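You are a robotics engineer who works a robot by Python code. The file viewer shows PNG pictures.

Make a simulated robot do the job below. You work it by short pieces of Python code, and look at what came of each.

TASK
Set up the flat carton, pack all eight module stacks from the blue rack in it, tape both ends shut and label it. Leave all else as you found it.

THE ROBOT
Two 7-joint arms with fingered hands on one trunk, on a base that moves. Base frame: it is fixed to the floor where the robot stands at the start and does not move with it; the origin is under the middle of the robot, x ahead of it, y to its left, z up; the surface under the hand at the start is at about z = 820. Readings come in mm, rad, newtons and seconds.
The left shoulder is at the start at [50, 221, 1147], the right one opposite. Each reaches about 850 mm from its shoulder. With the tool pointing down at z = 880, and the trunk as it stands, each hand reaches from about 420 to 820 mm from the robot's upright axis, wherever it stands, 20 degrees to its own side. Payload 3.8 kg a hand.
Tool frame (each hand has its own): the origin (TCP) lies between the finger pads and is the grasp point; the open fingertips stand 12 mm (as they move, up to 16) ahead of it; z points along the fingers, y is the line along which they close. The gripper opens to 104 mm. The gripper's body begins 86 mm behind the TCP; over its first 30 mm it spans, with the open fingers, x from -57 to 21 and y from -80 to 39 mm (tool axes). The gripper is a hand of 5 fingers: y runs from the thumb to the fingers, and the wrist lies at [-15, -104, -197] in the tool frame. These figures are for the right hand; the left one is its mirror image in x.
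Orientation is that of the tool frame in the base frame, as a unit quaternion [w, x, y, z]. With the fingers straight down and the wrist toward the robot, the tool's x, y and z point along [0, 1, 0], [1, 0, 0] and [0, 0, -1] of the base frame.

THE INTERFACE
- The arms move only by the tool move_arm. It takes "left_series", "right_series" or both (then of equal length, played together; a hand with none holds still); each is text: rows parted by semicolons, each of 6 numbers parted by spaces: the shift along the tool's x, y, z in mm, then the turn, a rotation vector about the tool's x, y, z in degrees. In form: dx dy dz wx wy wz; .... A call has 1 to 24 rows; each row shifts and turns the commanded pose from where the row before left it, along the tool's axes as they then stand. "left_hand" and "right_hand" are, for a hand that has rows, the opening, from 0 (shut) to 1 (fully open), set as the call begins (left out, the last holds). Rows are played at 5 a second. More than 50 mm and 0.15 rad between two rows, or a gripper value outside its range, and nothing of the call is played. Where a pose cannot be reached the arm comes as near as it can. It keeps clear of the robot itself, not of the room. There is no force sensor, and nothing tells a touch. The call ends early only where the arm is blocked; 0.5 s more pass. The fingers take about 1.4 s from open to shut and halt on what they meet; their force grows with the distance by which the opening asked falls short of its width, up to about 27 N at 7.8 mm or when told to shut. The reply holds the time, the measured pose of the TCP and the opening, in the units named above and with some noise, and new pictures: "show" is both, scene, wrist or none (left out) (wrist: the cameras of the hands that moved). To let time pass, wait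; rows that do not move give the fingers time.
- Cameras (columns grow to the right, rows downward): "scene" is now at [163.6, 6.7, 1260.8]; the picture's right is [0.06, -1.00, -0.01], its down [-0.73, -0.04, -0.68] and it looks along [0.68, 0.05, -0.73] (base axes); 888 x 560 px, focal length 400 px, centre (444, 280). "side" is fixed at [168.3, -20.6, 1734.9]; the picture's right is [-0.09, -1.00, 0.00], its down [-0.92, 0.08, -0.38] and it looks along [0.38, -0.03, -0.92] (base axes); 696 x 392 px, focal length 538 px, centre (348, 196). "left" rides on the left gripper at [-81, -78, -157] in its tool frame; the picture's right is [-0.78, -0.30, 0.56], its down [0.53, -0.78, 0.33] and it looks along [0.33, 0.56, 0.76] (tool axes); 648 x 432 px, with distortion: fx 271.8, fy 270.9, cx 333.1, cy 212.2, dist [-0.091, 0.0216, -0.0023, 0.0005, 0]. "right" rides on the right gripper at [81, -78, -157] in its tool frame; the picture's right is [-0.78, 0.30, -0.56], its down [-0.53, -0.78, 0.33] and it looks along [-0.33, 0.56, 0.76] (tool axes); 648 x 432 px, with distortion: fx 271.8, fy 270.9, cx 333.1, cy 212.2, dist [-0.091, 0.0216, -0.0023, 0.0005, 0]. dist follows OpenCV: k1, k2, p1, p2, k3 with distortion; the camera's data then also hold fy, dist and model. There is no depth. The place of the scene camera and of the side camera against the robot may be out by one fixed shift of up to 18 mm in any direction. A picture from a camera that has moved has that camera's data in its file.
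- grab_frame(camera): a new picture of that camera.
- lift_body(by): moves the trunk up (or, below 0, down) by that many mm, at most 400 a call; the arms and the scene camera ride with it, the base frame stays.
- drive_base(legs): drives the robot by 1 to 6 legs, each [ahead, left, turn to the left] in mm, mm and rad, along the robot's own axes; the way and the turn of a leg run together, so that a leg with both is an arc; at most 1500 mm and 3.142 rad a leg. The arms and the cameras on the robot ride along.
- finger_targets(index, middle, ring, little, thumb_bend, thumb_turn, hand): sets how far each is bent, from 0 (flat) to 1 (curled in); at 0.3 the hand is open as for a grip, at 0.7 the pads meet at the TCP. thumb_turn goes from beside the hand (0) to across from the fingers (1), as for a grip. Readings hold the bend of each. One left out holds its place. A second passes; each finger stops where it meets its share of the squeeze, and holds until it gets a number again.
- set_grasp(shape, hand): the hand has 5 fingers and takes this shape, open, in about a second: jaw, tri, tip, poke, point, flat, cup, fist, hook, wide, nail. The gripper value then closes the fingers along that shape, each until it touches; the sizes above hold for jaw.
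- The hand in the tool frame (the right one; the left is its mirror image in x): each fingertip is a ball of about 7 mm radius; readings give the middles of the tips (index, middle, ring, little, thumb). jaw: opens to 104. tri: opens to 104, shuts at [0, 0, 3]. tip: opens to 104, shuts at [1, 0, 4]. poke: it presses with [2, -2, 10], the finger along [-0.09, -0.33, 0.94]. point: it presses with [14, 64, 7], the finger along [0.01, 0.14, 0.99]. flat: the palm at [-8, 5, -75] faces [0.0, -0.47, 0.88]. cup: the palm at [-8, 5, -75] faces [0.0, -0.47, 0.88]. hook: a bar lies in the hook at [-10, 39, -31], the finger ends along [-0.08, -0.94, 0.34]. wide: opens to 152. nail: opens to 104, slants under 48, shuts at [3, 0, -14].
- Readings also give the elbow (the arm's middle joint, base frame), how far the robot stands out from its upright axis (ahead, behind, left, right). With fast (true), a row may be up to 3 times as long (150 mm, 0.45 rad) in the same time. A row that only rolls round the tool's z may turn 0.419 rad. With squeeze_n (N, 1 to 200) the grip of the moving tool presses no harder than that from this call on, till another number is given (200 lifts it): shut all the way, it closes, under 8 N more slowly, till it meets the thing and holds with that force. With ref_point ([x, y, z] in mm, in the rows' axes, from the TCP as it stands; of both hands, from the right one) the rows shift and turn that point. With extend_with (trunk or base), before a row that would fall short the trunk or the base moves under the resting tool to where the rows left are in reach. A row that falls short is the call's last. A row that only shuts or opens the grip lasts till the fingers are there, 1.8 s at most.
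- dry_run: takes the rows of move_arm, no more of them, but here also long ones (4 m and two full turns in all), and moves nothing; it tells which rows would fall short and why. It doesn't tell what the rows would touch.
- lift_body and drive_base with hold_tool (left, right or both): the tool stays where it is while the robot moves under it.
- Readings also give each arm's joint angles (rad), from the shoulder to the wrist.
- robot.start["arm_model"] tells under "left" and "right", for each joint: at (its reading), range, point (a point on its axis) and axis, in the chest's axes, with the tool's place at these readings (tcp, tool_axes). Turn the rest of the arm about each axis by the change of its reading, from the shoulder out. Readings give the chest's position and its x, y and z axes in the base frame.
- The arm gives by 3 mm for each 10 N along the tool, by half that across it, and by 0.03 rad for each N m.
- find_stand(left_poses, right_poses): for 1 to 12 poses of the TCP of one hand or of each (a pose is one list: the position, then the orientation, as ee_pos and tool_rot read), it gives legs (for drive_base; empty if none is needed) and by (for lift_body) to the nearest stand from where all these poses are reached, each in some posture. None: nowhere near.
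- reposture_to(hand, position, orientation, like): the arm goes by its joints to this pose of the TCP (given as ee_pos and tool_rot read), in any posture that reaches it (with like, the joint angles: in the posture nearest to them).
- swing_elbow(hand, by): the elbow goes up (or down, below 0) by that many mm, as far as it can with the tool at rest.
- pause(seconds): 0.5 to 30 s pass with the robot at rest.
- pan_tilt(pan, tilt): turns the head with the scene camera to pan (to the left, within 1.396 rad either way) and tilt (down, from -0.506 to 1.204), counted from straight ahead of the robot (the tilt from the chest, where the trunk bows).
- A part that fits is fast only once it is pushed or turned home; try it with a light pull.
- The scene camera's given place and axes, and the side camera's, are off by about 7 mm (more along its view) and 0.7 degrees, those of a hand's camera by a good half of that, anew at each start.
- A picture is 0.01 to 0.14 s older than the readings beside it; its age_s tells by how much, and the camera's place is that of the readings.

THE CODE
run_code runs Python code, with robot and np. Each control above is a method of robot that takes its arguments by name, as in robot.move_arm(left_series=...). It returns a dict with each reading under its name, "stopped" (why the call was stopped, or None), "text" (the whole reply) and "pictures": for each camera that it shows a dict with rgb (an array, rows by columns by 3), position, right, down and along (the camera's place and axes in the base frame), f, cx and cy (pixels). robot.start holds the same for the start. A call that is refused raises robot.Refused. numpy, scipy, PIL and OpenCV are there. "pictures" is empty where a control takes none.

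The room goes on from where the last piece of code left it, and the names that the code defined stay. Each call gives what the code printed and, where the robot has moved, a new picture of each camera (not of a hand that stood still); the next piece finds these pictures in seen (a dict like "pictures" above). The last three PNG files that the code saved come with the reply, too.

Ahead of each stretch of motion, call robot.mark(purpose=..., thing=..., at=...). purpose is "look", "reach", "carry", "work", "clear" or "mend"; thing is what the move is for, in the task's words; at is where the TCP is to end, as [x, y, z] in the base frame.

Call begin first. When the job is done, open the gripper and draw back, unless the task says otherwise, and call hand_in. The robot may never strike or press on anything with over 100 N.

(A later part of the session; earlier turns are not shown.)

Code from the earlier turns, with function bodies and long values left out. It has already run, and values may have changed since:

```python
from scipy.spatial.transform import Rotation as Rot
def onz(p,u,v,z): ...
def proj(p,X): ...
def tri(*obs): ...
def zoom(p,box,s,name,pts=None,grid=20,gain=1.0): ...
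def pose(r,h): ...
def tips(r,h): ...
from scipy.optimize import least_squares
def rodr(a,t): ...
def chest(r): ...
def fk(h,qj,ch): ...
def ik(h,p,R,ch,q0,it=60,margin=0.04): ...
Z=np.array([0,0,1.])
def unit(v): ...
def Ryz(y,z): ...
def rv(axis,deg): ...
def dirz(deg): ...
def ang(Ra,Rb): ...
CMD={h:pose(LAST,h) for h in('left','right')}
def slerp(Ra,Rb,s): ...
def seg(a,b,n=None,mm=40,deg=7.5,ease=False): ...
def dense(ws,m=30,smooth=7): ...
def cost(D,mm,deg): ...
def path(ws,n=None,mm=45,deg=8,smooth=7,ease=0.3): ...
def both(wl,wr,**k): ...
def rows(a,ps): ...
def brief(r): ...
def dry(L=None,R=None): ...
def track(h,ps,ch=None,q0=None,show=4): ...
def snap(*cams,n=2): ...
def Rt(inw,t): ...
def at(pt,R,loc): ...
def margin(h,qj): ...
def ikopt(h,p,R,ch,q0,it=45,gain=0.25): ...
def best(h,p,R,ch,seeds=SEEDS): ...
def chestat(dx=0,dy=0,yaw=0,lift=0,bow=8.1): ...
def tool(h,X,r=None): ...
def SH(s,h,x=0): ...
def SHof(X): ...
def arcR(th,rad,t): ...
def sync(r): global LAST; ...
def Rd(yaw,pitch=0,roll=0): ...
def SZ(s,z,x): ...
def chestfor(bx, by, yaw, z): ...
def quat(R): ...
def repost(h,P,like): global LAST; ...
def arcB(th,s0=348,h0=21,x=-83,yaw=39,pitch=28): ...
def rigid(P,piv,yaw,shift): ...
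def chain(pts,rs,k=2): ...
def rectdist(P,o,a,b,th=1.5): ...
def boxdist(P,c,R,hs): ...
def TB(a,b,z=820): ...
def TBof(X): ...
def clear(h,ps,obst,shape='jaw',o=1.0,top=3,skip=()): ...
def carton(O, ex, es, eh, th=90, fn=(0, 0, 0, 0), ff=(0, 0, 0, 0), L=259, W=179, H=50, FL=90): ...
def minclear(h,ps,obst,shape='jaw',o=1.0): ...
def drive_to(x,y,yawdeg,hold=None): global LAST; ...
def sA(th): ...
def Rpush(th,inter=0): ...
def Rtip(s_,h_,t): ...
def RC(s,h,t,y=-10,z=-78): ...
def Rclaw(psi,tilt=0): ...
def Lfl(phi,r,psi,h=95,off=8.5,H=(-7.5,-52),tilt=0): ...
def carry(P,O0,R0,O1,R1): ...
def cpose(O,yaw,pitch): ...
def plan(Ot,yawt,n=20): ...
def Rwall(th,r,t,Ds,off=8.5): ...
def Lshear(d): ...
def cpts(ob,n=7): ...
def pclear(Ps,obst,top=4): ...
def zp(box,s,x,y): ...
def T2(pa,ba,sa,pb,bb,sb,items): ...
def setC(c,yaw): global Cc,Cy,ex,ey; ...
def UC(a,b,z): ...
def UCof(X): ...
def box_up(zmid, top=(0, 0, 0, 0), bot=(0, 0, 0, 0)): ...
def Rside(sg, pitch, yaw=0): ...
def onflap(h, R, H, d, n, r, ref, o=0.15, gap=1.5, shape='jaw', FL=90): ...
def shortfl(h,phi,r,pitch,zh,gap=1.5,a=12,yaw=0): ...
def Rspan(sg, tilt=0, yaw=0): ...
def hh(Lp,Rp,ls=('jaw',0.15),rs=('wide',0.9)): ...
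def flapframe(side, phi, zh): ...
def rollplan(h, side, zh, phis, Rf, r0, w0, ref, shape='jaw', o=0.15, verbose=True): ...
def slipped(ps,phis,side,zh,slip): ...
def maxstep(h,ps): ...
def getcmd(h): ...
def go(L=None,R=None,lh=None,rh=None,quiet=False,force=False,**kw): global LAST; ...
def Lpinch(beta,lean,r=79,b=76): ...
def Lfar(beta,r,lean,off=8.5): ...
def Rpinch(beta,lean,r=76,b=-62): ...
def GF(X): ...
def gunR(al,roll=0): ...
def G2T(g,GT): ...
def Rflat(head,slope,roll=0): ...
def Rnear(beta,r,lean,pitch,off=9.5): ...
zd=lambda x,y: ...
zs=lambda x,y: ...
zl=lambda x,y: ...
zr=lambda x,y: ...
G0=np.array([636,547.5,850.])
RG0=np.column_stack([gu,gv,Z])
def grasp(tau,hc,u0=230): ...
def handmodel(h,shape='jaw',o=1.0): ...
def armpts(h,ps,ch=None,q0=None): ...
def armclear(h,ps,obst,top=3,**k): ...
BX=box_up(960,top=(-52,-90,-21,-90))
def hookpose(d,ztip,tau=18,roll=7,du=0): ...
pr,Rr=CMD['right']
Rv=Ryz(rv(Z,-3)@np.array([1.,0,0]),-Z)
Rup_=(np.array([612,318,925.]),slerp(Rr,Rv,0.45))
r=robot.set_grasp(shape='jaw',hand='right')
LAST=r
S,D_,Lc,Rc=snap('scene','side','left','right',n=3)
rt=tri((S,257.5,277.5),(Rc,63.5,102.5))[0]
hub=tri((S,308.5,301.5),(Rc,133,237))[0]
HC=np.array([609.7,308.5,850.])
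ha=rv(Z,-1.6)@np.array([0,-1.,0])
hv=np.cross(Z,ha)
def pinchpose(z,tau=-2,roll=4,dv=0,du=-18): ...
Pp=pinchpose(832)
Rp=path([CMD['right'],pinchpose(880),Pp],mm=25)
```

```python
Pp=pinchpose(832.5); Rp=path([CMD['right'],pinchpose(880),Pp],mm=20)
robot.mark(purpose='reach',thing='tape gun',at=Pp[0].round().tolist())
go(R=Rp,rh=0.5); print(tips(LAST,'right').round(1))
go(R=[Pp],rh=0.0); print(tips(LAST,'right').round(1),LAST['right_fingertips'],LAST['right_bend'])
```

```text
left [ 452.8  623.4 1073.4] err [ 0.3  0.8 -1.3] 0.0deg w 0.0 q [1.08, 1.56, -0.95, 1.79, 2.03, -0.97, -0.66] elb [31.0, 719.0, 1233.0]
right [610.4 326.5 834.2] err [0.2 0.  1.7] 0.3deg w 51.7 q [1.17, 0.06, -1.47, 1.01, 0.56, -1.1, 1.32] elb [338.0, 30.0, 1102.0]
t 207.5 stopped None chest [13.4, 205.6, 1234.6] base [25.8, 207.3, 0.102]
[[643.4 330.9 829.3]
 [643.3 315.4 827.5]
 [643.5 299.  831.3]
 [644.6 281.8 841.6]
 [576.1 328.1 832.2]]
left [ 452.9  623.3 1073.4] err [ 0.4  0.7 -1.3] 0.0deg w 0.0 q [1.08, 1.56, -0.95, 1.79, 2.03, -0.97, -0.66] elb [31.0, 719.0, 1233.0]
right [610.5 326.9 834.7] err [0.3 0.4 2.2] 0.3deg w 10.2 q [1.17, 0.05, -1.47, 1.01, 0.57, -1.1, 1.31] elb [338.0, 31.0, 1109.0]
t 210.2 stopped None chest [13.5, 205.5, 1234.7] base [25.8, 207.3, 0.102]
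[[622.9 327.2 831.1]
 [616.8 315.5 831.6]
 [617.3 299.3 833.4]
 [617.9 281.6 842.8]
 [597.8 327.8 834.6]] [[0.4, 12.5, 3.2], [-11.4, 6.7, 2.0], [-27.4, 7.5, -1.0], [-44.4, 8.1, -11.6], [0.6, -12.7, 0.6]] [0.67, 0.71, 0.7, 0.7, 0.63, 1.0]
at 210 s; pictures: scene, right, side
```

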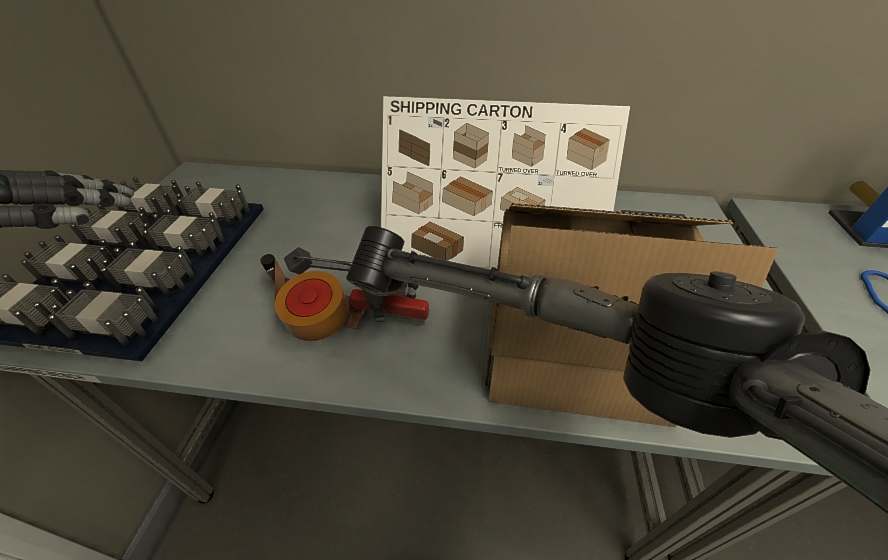

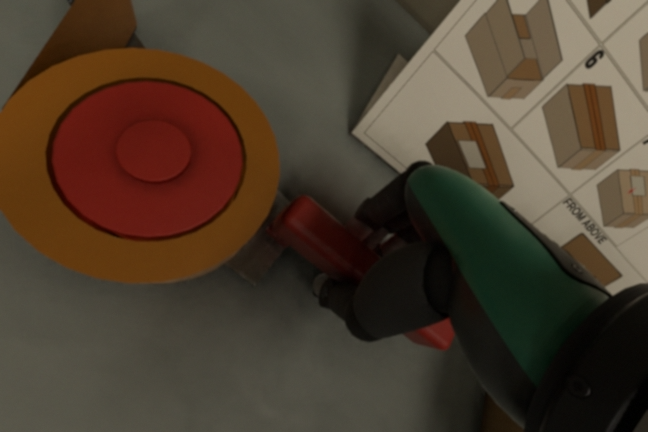

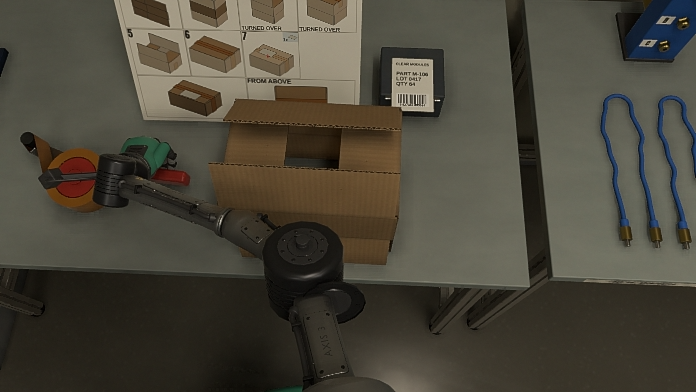

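```python
S,D_,Lc,Rc=snap('scene','side','left','right',n=3)
zoom(S,(240,220,450,360),5,'/tmp/a.png',gain=1.5)
zoom(Lc,(320,50,480,260),5,'/tmp/b.png',gain=1.8)
zoom(Rc,(220,150,480,380),4,'/tmp/c.png',gain=2.0)
rt=tri((S,267.5,260),(D_,27.5,139))[0]; hub=tri((S,309,294),(Rc,154,150))[0]; print(rt,hub)
```

```text
[677.3 524.9 888.2] [598.9 435.6 885.9]
at 210 s; pictures: a.png, b.png, c.png
```

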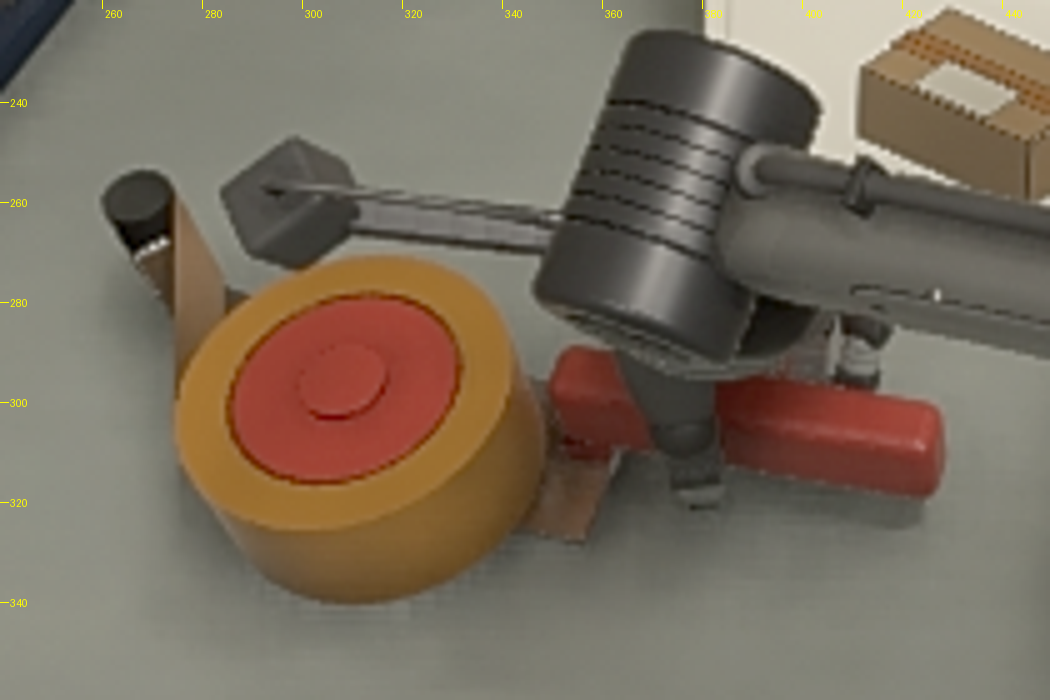

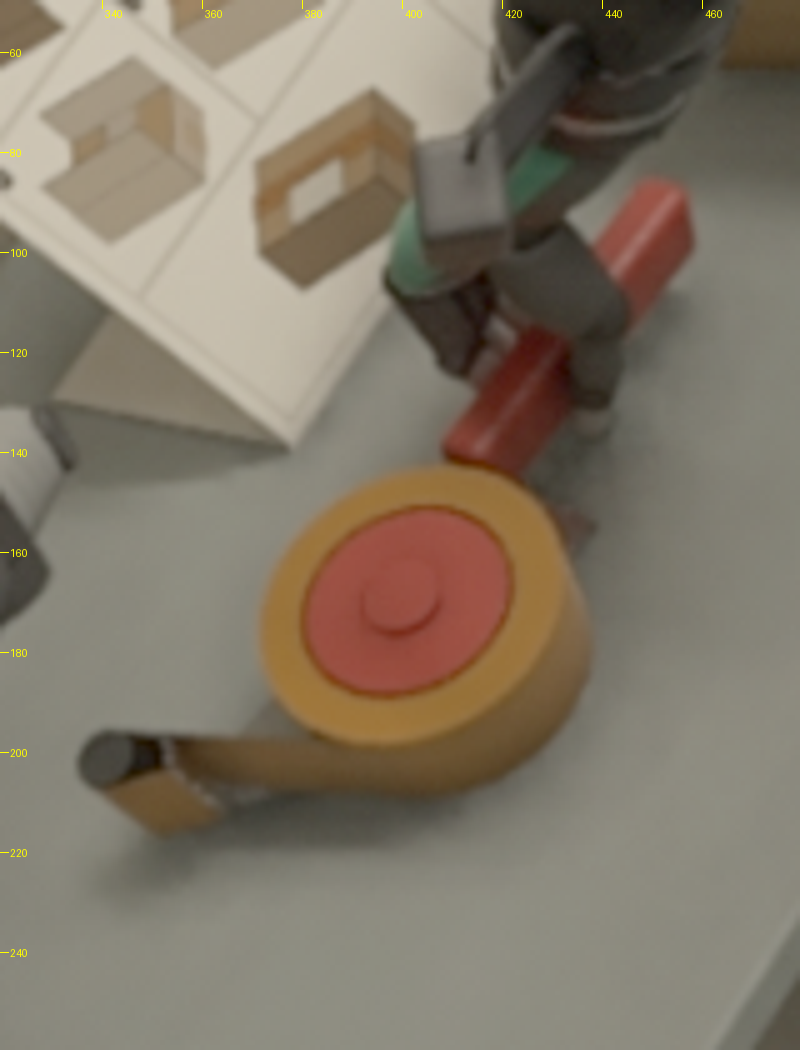

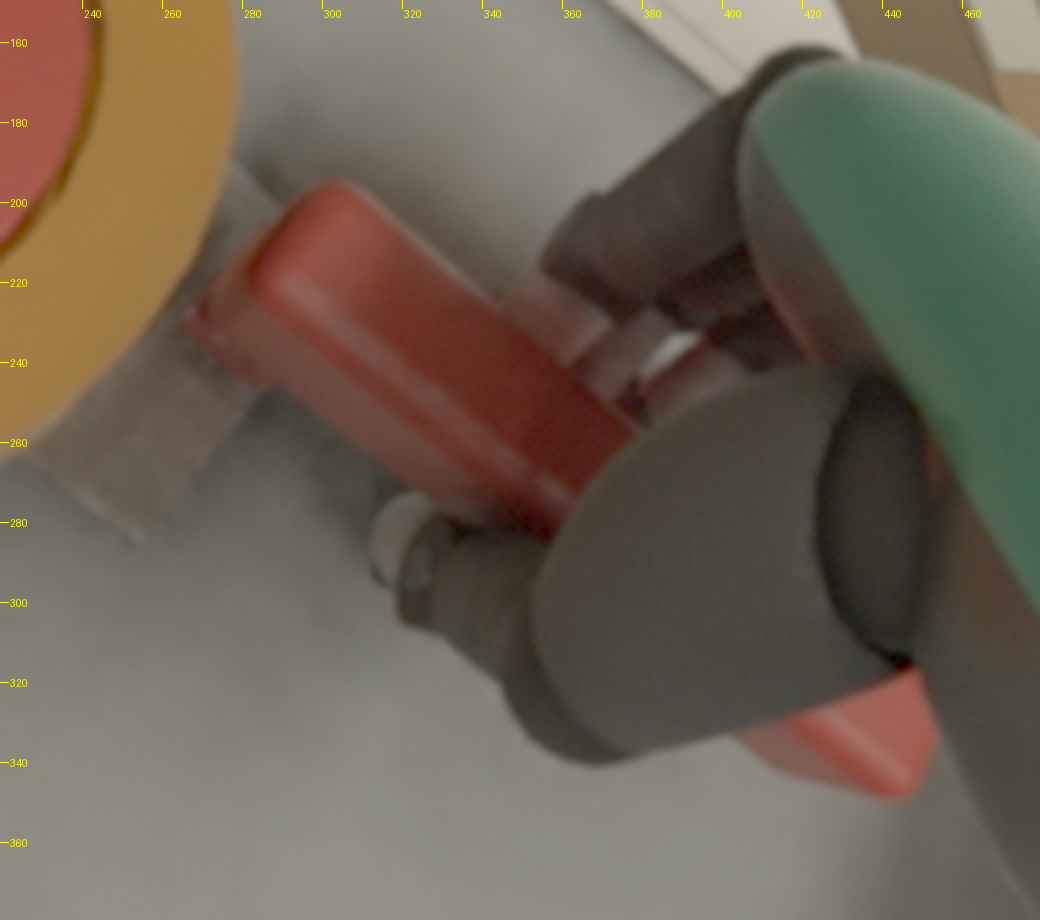

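```python
pr,Rr=CMD['right']
P1=(pr+Z*20,rv(Z,-8)@Rr)
robot.mark(purpose='reach',thing='tape gun',at=P1[0].round().tolist())
go(R=path([CMD['right'],P1],n=3)); print(LAST['right_fingertips'],LAST['right_bend'])
S,Lc,Rc=snap('scene','left','right',n=2)
zoom(S,(240,200,450,350),5,'/tmp/a.png',gain=1.5)
zoom(Lc,(320,30,480,240),5,'/tmp/b.png',gain=1.8)
```

```text
left [ 452.9  623.4 1073.5] err [ 0.4  0.8 -1.2] 0.0deg w 0.0 q [1.08, 1.56, -0.95, 1.79, 2.03, -0.97, -0.66] elb [31.0, 719.0, 1233.0]
right [611.9 327.7 857.2] err [1.7 1.2 4.7] 0.3deg w 10.3 q [1.19, 0.03, -1.44, 1.02, 0.54, -1.23, 1.43] elb [338.0, 38.0, 1110.0]
t 211.4 stopped None chest [13.5, 205.6, 1234.8] base [25.8, 207.3, 0.104]
[[7.0, 10.9, 3.5], [-10.3, 3.9, 0.4], [-27.4, 4.4, -1.8], [-42.7, 11.2, -12.2], [1.8, -12.5, 1.2]] [0.68, 0.72, 0.71, 0.69, 0.63, 1.0]
at 211 s; pictures: scene, right, side, a.png, b.png
```

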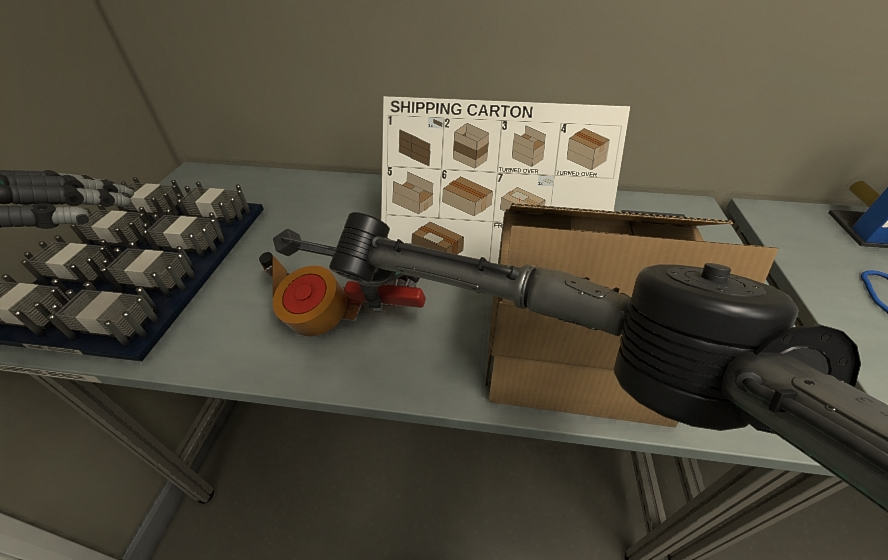

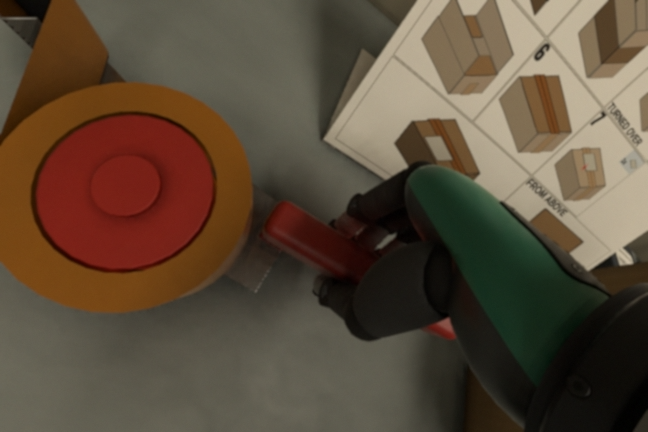

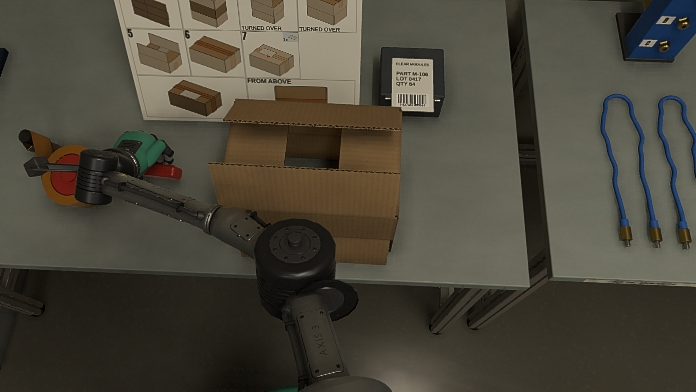

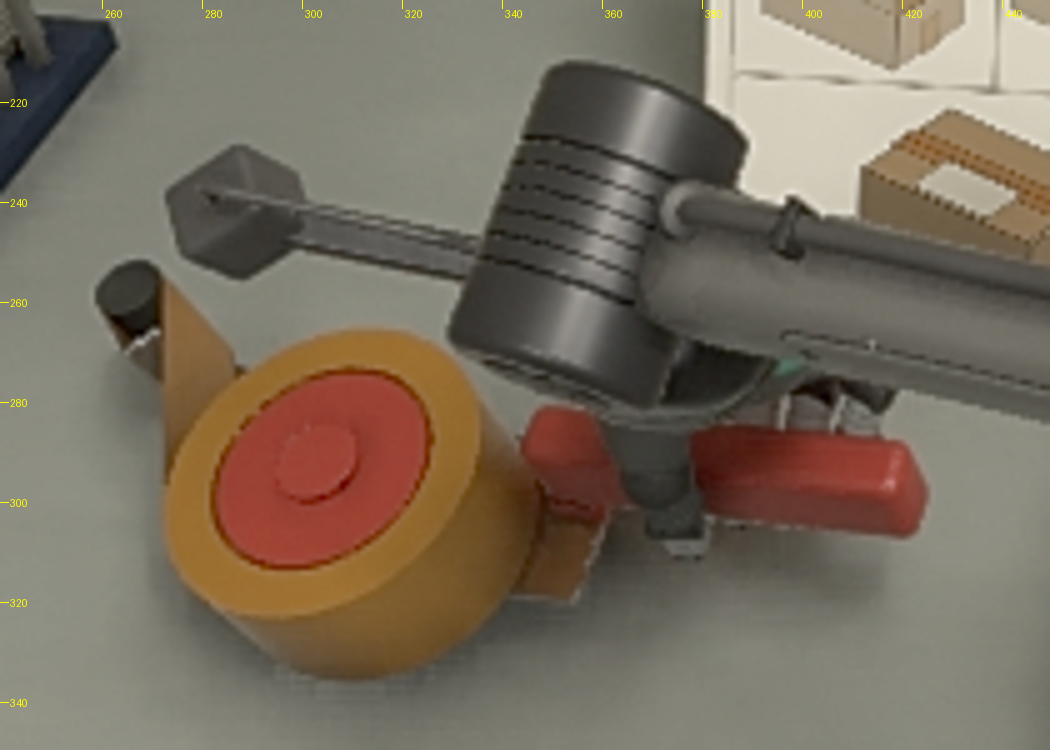

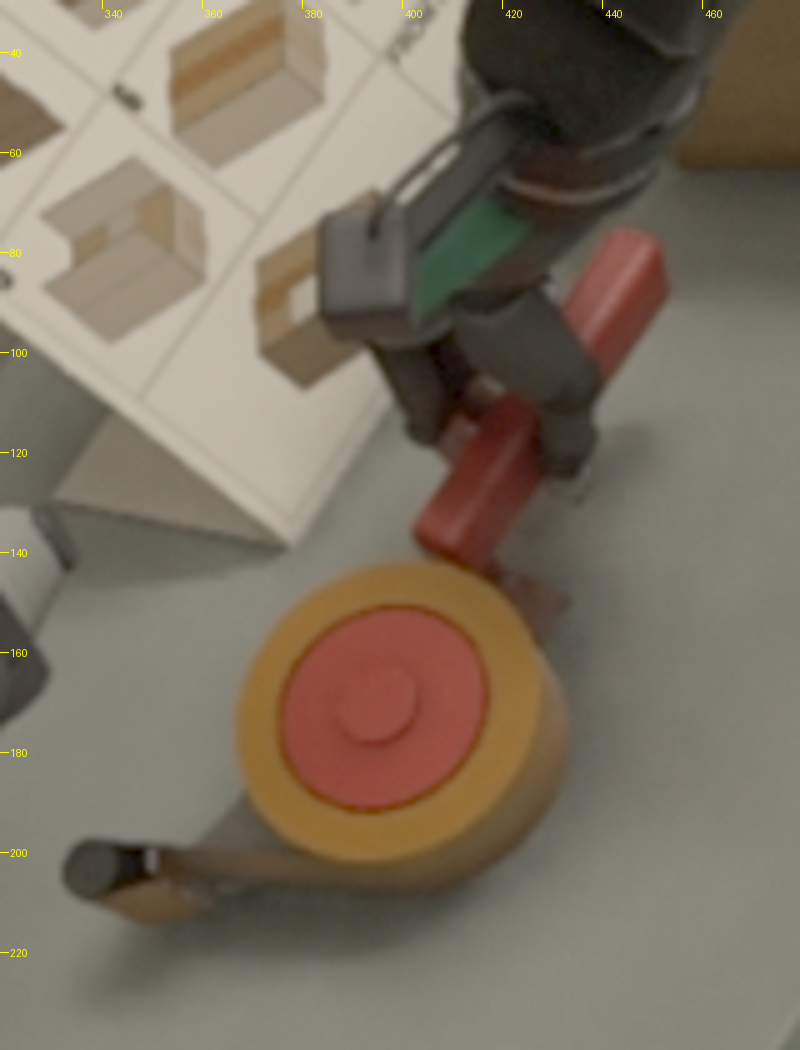

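```python
pr,Rr=CMD['right']
go(R=[(pr-Z*6,Rr),(pr-Z*13,Rr)],quiet=True)
r=robot.finger_targets(middle=1.0,ring=1.0,little=1.0,hand='right'); LAST=r; brief(r); print(r['right_fingertips'],r['right_bend'])
S,Lc,Rc=snap('scene','left','right',n=2)
zoom(S,(240,200,450,350),5,'/tmp/a.png',gain=1.5)
zoom(Lc,(320,30,480,240),5,'/tmp/b.png',gain=1.8)
```

```text
left [ 452.7  623.2 1073.6] err [ 0.2  0.6 -1.1] 0.0deg w 0.0 q [1.08, 1.56, -0.95, 1.79, 2.03, -0.97, -0.66] elb [29.0, 722.0, 1235.0]
right [610.8 326.7 842.4] err [0.6 0.2 2.9] 0.9deg w 1.1 q [1.17, 0.02, -1.44, 0.99, 0.53, -1.19, 1.43] elb [337.0, 41.0, 1107.0]
t 213.3 stopped None chest [12.9, 204.2, 1235.2] base [25.8, 207.3, 0.104]
[[3.7, 4.5, 0.4], [-10.7, -4.7, -4.9], [-24.7, -7.4, -8.8], [-43.0, 2.1, -16.0], [1.0, -12.4, 1.4]] [0.72, 0.75, 0.76, 0.73, 0.64, 1.0]
at 213 s; pictures: scene, right, side, a.png, b.png
```

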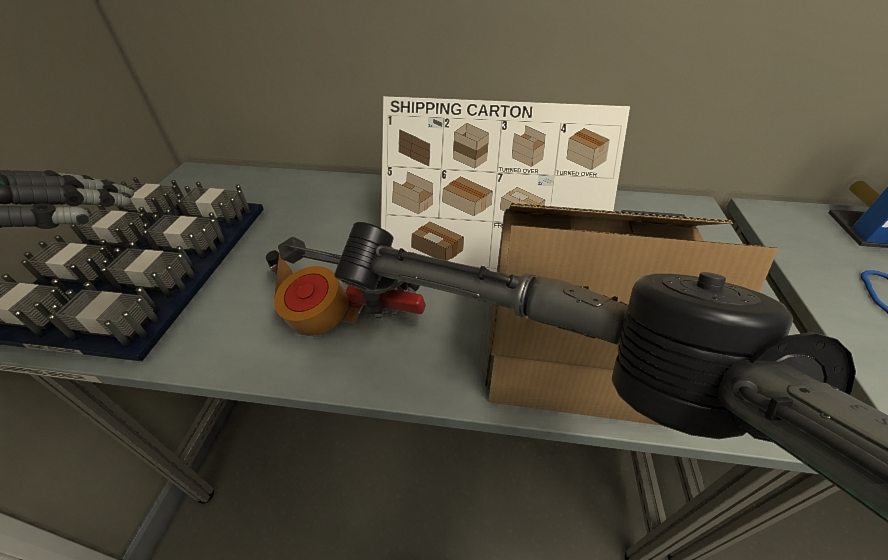

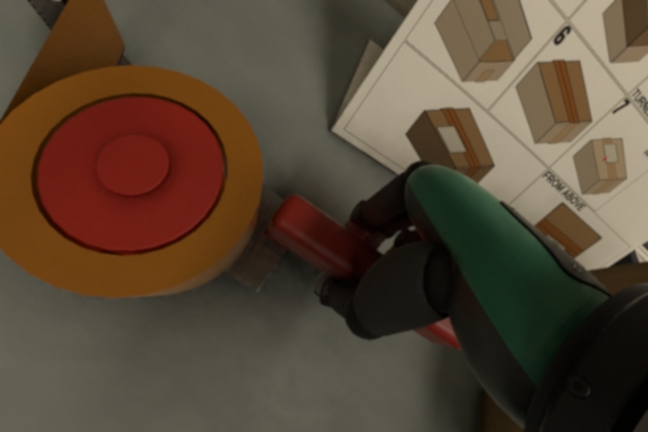

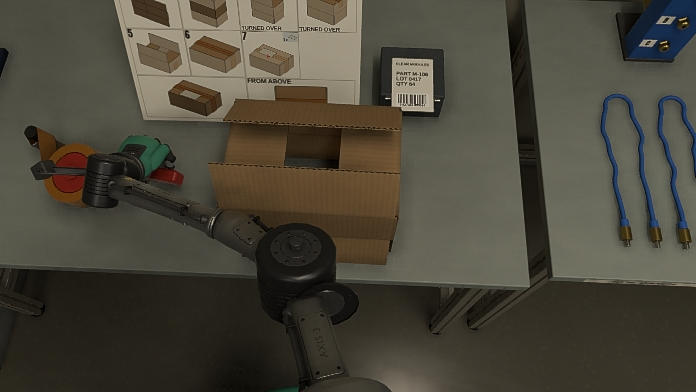

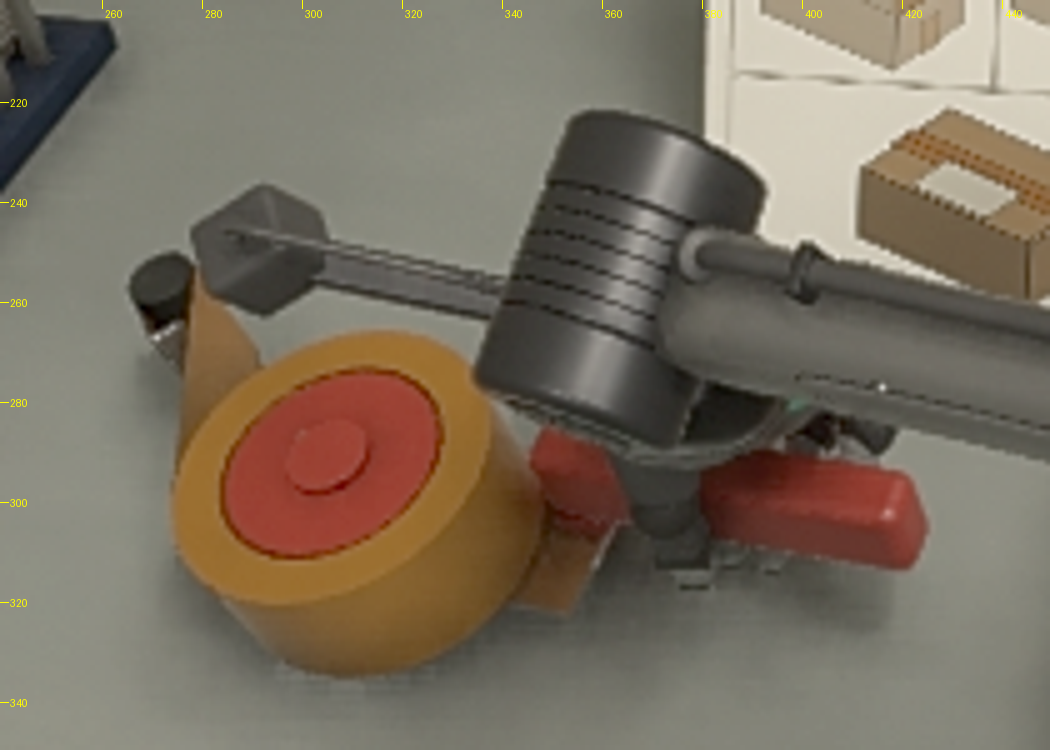

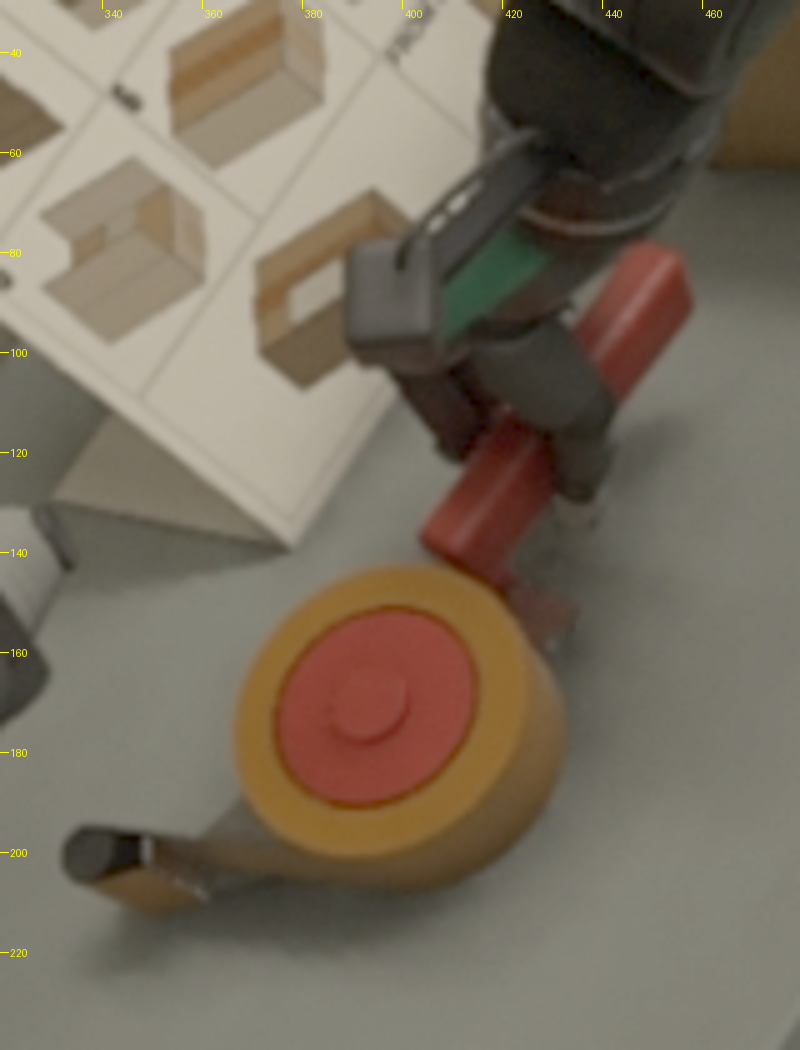

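```python
r=robot.pause(seconds=1.0); LAST=r; print(r['right_fingertips'],r['right_bend'])
```

```text
[[3.7, 4.5, 0.4], [-10.6, -5.6, -5.4], [-25.6, -8.3, -9.5], [-40.5, 0.0, -16.4], [1.0, -12.4, 1.4]] [0.72, 0.76, 0.76, 0.73, 0.64, 1.0]
at 214 s; pictures: scene, side
```

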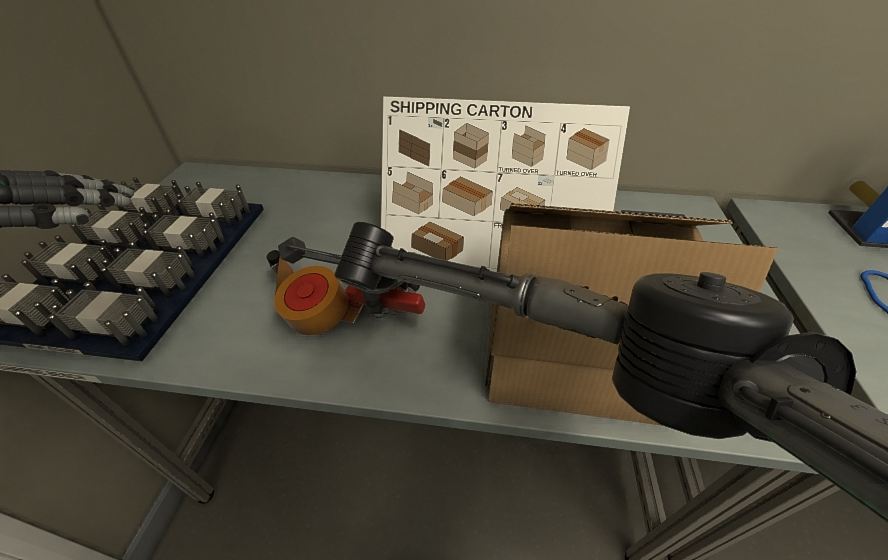

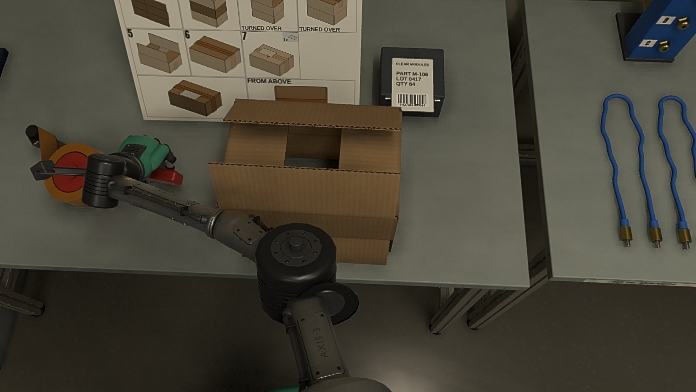

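```python
r=robot.finger_targets(index=1.0,middle=1.0,ring=1.0,little=1.0,thumb_bend=0.5,hand='right'); LAST=r; print(r['right_fingertips'],r['right_bend'])
r=robot.pause(seconds=1.0); LAST=r; print(r['right_fingertips'],r['right_bend'])
S,Lc,Rc=snap('scene','left','right',n=2)
zoom(S,(240,200,450,350),5,'/tmp/a.png',gain=1.5)
zoom(Lc,(320,30,480,240),5,'/tmp/b.png',gain=1.8)
zoom(Rc,(0,0,480,400),2,'/tmp/c.png',gain=1.8)
```

```text
[[4.9, -8.9, -6.9], [-9.2, -12.6, -11.9], [-25.6, -16.3, -18.1], [-34.8, -8.6, -22.9], [-1.6, -29.9, 1.4]] [0.77, 0.79, 0.8, 0.79, 0.58, 1.0]
[[4.6, -9.4, -7.6], [-9.2, -12.6, -11.9], [-25.6, -16.3, -18.1], [-35.0, -10.0, -22.5], [-0.3, -31.5, 3.3]] [0.78, 0.79, 0.8, 0.79, 0.58, 1.0]
at 216 s; pictures: scene, right, side, a.png, b.png, c.png
```

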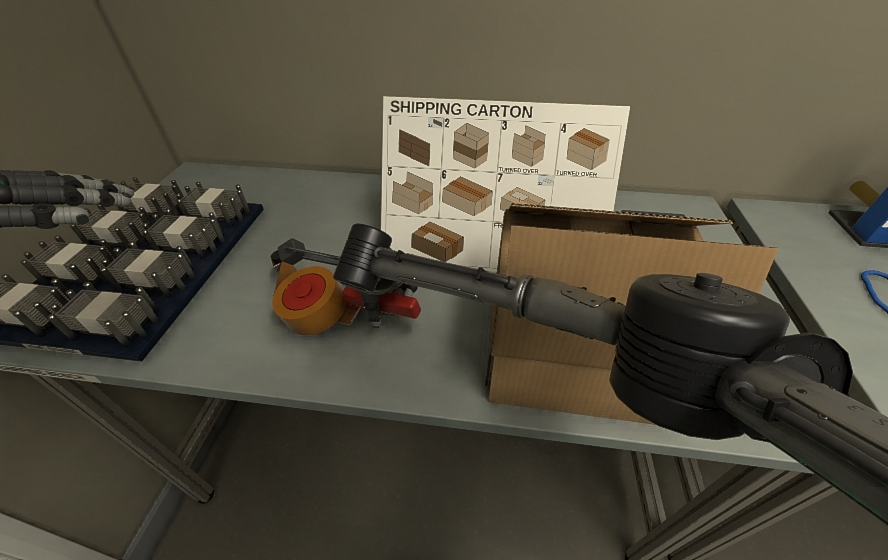

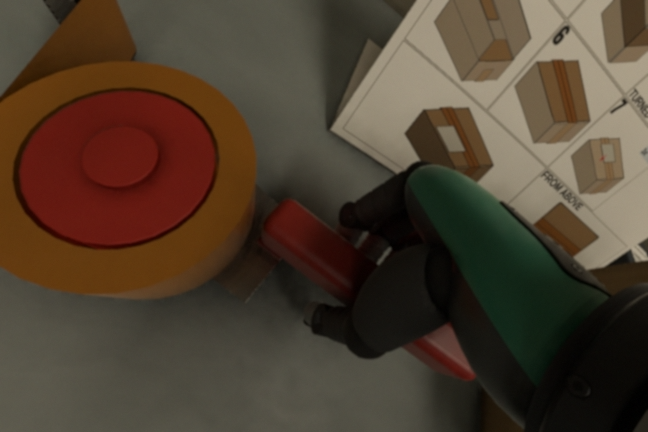

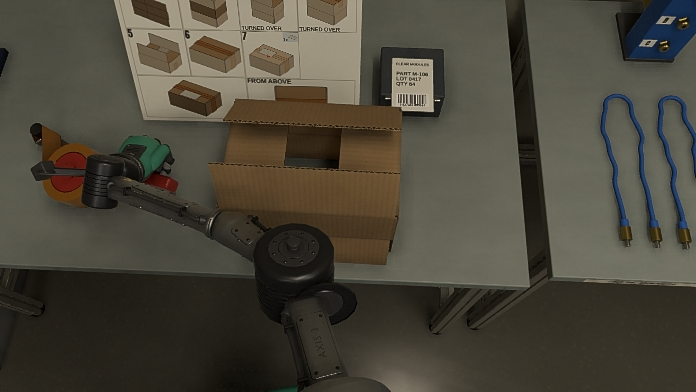

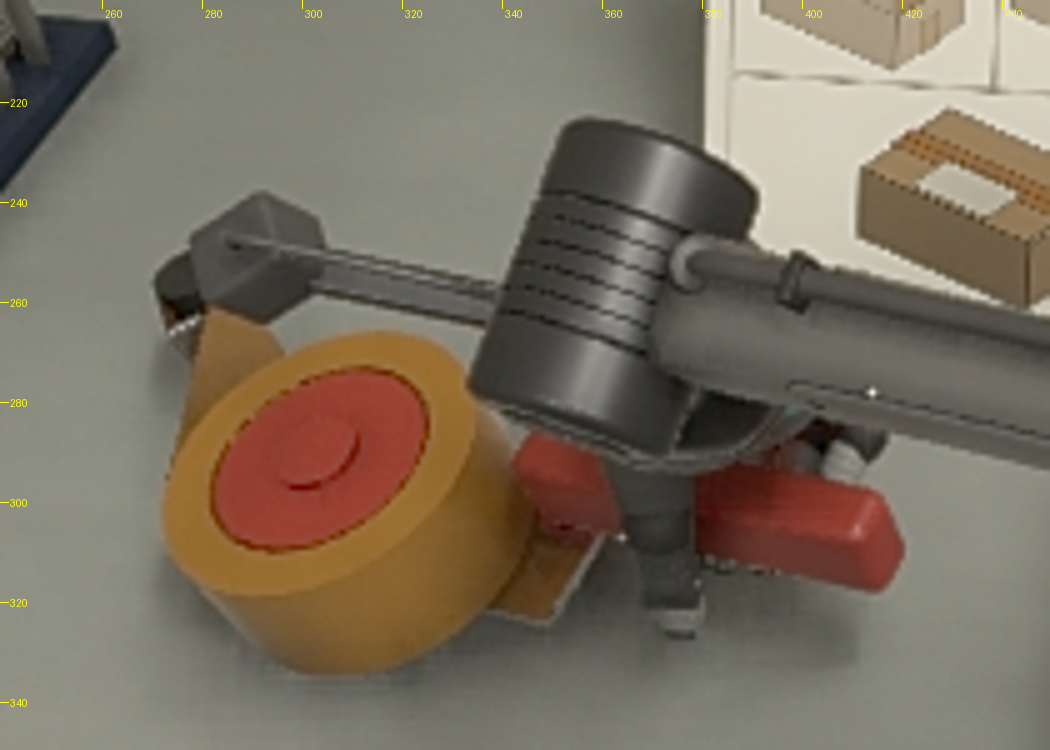

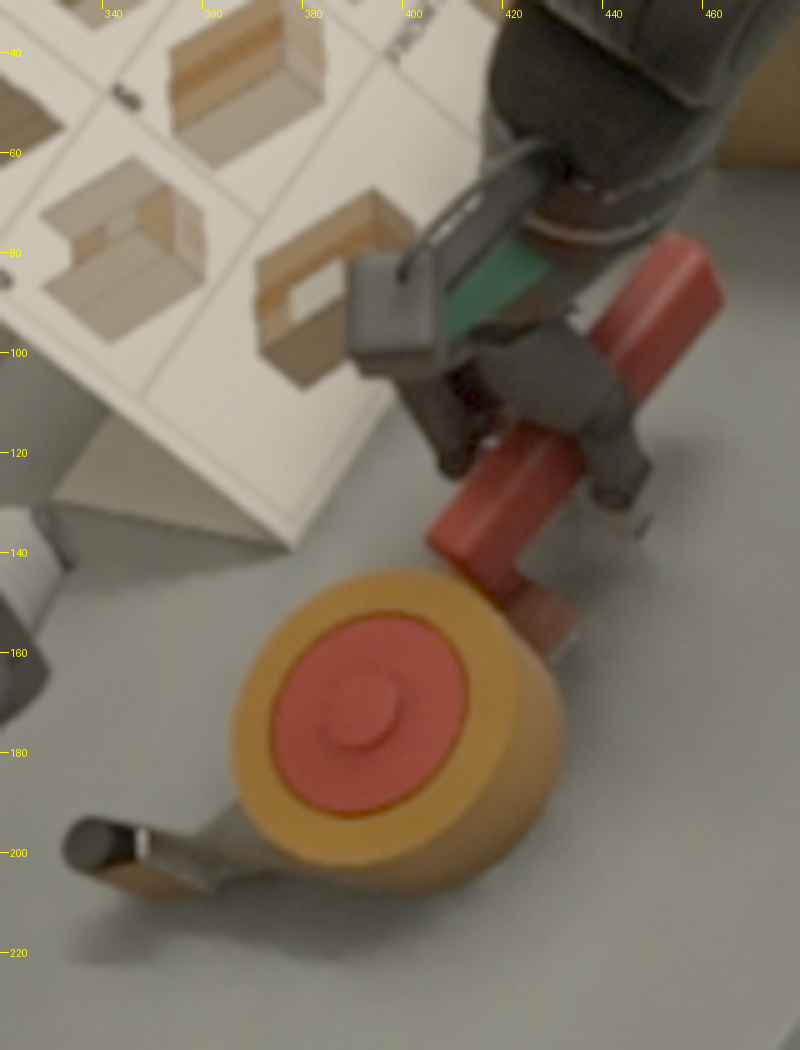

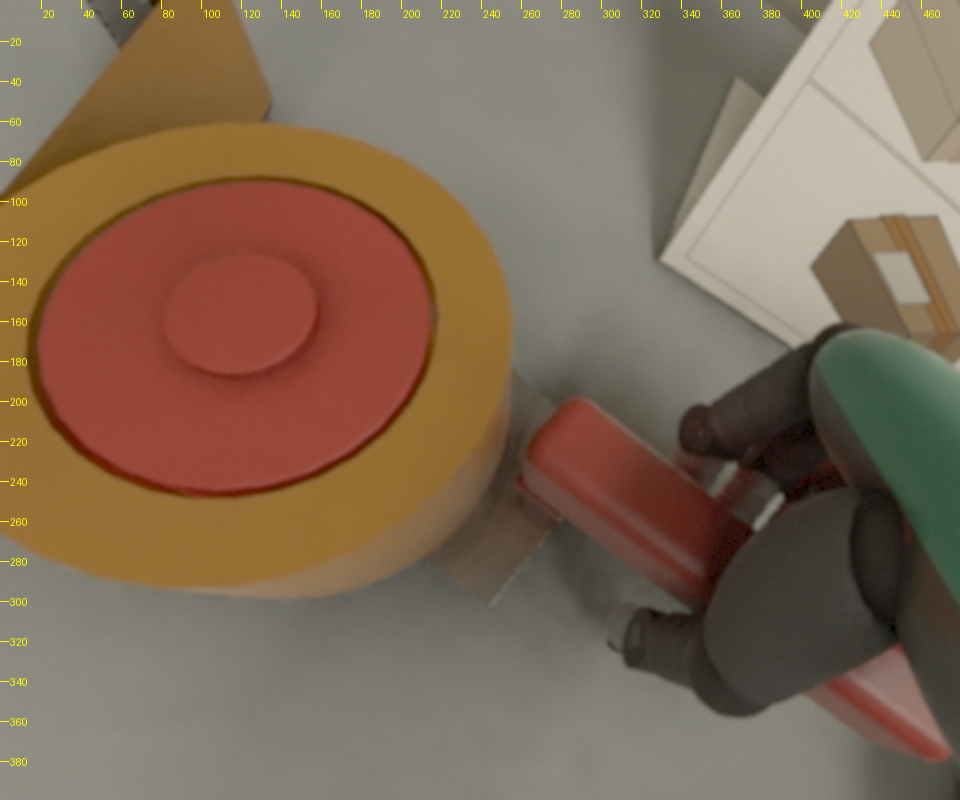

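```python
GP={'roller':(0,0,25.5),'hub':(111.5,-44,32),'plate':(187,-46,-29),'root':(170,-8,15),'end':(290,8,15),'blade':(17.5,-22,26)}
def fitgun(obs,g0,verbose=True):
    def f(x):
        R=Rot.from_rotvec(x[3:]).as_matrix()@g0[1]; p=g0[0]+x[:3]
        return np.concatenate([np.ravel(proj(pic,p+R@np.array(GP[k],float)))-np.array([u,v]) for k,(pic,u,v) in obs])
    s=least_squares(f,np.zeros(6),loss='soft_l1',x_scale=[1,1,1,.005,.005,.005])
    if verbose: print([(k,np.round(r,1).tolist()) for (k,_),r in zip(obs,s.fun.reshape(-1,2))])
    return (g0[0]+s.x[:3],Rot.from_rotvec(s.x[3:]).as_matrix()@g0[1])
zs=lambda x,y:(S,*zp((240,200),5,x,y)); zl=lambda x,y:(Lc,*zp((320,30),5,x,y)); zr=lambda x,y:(Rc,*zp((0,0),2,x,y))
obs=[('roller',zl(91,845)),('roller',(seen['side'] if False else snap('side'),36,129)),('hub',zs(316,451)),('hub',zl(362,704)),('hub',zr(240,312)),('plate',zs(550,624)),('plate',zr(492,603)),('plate',zl(584,622)),('root',zs(530,448)),('root',zr(556,425)),('root',zl(447,545)),('end',zs(870,500)),('end',zl(672,240))]
g=fitgun(obs,(np.array([680,520,860.]),rv(Z,-20)@RG0))
def guninhand(g,h='right'):
    p,R=pose(LAST,h); return (R.T@(g[0]-p),R.T@g[1])
gt=guninhand(g); print(g[0],g[1].round(2)); print(gt[0],gt[1].round(3))
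for u in(180,200,220,240,260): print(u,(gt[0]+gt[1]@np.array([u,(u-230)*0.132,0])).round(1))
```

```text
[('roller', [1.3, 1.5]), ('roller', [0.1, 1.1]), ('hub', [0.1, -0.3]), ('hub', [-0.6, 1.1]), ('hub', [-1.1, -1.9]), ('plate', [2.0, 0.9]), ('plate', [1.0, -0.4]), ('plate', [1.1, 0.0]), ('root', [1.6, -0.3]), ('root', [2.9, 1.0]), ('root', [-0.7, 0.3]), ('end', [-0.9, 2.1]), ('end', [0.2, 3.7])]
[708.  517.6 844.8] [[-0.5  0.9 -0.1]
 [-0.9 -0.5  0.2]
 [ 0.1  0.2  1. ]]
[203.9  63.8   9.6] [[-0.9 -0.3  0.3]
 [-0.4  0.9 -0.2]
 [-0.2 -0.2 -1. ]]
180 [ 40.8  -5.6 -22.9]
200 [ 21.7 -10.2 -27.3]
220 [  2.5 -14.8 -31.7]
240 [-16.6 -19.4 -36.1]
260 [-35.7 -24.  -40.5]
at 216 s; pictures: none, as the robot has not moved
```

```python
print(brief(LAST) if 'brief' in globals() else None)
print(GP)
print(G0, RG0)
```

```text
left [ 453.   623.2 1073.5] err [ 0.5  0.6 -1.2] 0.0deg w 0.0 q [1.08, 1.56, -0.95, 1.79, 2.03, -0.97, -0.66] elb [29.0, 722.0, 1235.0]
right [611.8 326.7 841.5] err [1.6 0.2 2. ] 0.3deg w 9.4 q [1.17, 0.02, -1.45, 0.98, 0.52, -1.19, 1.44] elb [335.0, 44.0, 1103.0]
t 216.5 stopped None chest [13.2, 204.3, 1235.2] base [25.8, 207.3, 0.102]
None
{'roller': (0, 0, 25.5), 'hub': (111.5, -44, 32), 'plate': (187, -46, -29), 'root': (170, -8, 15), 'end': (290, 8, 15), 'blade': (17.5, -22, 26)}
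[636.  547.5 850. ] [[ 0.  1.  0.]
 [-1.  0.  0.]
 [ 0. -0.  1.]]
at 216 s; pictures: none, as the robot has not moved
```

```python
S,D,Rc,Lc=snap('scene','side','right','left')
zoom(S,(0,0,888,560),1.5,'s.png',grid=50)
zoom(D,(0,0,696,392),2,'d.png',grid=50)
zoom(Rc,(0,0,648,432),2,'r.png',grid=50)
print(LAST['text'])
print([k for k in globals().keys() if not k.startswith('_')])
```

```text
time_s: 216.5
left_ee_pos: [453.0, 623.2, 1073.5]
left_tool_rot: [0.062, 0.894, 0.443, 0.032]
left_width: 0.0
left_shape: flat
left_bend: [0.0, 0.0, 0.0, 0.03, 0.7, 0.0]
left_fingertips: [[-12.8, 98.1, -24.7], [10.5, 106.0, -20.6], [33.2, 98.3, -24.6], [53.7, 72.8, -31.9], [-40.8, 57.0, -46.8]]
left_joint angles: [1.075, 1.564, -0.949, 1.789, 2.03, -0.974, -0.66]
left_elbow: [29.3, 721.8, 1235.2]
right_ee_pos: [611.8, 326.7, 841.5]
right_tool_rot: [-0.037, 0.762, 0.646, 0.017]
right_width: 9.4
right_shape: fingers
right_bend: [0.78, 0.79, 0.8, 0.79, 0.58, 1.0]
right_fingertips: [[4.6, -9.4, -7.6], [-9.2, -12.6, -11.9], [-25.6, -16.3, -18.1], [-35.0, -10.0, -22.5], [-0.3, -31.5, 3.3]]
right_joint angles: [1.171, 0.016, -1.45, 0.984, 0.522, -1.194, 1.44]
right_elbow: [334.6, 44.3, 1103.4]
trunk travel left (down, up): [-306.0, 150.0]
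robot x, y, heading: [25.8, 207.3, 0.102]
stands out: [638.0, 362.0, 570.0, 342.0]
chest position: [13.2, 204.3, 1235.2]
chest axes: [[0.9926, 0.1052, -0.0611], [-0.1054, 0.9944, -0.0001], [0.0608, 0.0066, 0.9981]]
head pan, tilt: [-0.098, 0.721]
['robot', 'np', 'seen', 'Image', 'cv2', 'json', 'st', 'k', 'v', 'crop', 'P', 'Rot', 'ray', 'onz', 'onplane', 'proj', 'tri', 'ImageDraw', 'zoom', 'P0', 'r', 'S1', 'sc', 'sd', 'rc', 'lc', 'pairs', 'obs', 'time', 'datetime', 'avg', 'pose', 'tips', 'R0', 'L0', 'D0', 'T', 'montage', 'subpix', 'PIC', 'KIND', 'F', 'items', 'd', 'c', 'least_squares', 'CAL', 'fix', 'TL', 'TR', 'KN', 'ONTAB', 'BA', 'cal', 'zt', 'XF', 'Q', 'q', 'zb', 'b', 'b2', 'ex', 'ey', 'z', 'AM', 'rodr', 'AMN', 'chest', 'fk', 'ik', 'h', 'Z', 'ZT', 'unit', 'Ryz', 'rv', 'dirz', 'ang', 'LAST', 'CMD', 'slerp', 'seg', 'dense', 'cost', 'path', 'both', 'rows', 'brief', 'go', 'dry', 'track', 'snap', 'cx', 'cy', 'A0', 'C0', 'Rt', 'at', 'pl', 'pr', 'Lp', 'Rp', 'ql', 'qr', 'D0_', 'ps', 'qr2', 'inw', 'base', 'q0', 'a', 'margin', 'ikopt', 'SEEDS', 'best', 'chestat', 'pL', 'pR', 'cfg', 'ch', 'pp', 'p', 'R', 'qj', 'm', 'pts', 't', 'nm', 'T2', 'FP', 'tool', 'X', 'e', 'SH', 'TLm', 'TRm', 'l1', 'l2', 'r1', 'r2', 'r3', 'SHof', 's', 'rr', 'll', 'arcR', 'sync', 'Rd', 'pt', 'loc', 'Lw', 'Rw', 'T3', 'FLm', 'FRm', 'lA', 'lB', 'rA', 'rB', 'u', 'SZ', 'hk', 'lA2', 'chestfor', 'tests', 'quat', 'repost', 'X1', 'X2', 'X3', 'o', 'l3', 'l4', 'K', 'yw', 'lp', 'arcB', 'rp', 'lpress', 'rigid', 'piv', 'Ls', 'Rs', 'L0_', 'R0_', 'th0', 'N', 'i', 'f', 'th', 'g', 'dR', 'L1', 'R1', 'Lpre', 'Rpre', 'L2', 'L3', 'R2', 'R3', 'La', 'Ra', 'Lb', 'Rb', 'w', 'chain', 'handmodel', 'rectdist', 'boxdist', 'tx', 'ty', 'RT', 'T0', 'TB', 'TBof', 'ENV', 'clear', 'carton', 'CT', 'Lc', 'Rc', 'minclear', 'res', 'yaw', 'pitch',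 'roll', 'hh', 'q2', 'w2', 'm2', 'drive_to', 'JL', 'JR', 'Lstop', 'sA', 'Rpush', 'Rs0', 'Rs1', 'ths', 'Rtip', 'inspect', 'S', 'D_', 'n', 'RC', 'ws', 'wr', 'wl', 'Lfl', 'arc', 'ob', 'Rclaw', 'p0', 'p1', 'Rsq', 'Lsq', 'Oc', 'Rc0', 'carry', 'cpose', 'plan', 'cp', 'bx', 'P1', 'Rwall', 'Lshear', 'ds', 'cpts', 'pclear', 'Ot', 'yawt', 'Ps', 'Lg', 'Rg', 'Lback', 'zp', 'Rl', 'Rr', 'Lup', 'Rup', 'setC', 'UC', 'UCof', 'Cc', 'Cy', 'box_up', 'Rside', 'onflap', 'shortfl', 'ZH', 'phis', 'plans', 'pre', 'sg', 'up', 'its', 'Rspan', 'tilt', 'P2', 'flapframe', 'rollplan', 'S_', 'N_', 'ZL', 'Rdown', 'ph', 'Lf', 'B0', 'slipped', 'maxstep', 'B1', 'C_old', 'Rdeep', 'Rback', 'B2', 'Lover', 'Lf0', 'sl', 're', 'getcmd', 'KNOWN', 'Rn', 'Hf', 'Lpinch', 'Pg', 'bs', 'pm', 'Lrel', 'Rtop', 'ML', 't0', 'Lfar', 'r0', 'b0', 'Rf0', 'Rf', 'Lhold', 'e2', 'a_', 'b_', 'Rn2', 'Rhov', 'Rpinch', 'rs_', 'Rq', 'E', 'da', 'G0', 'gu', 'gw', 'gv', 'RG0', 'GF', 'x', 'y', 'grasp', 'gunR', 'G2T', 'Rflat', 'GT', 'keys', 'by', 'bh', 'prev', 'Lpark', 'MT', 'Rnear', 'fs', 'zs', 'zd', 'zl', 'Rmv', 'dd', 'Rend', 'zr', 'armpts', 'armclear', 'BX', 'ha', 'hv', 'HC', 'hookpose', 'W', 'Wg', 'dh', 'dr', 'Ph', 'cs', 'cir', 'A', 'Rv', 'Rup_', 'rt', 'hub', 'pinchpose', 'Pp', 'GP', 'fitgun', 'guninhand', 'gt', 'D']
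at 216 s; pictures: s.png, d.png, r.png
```

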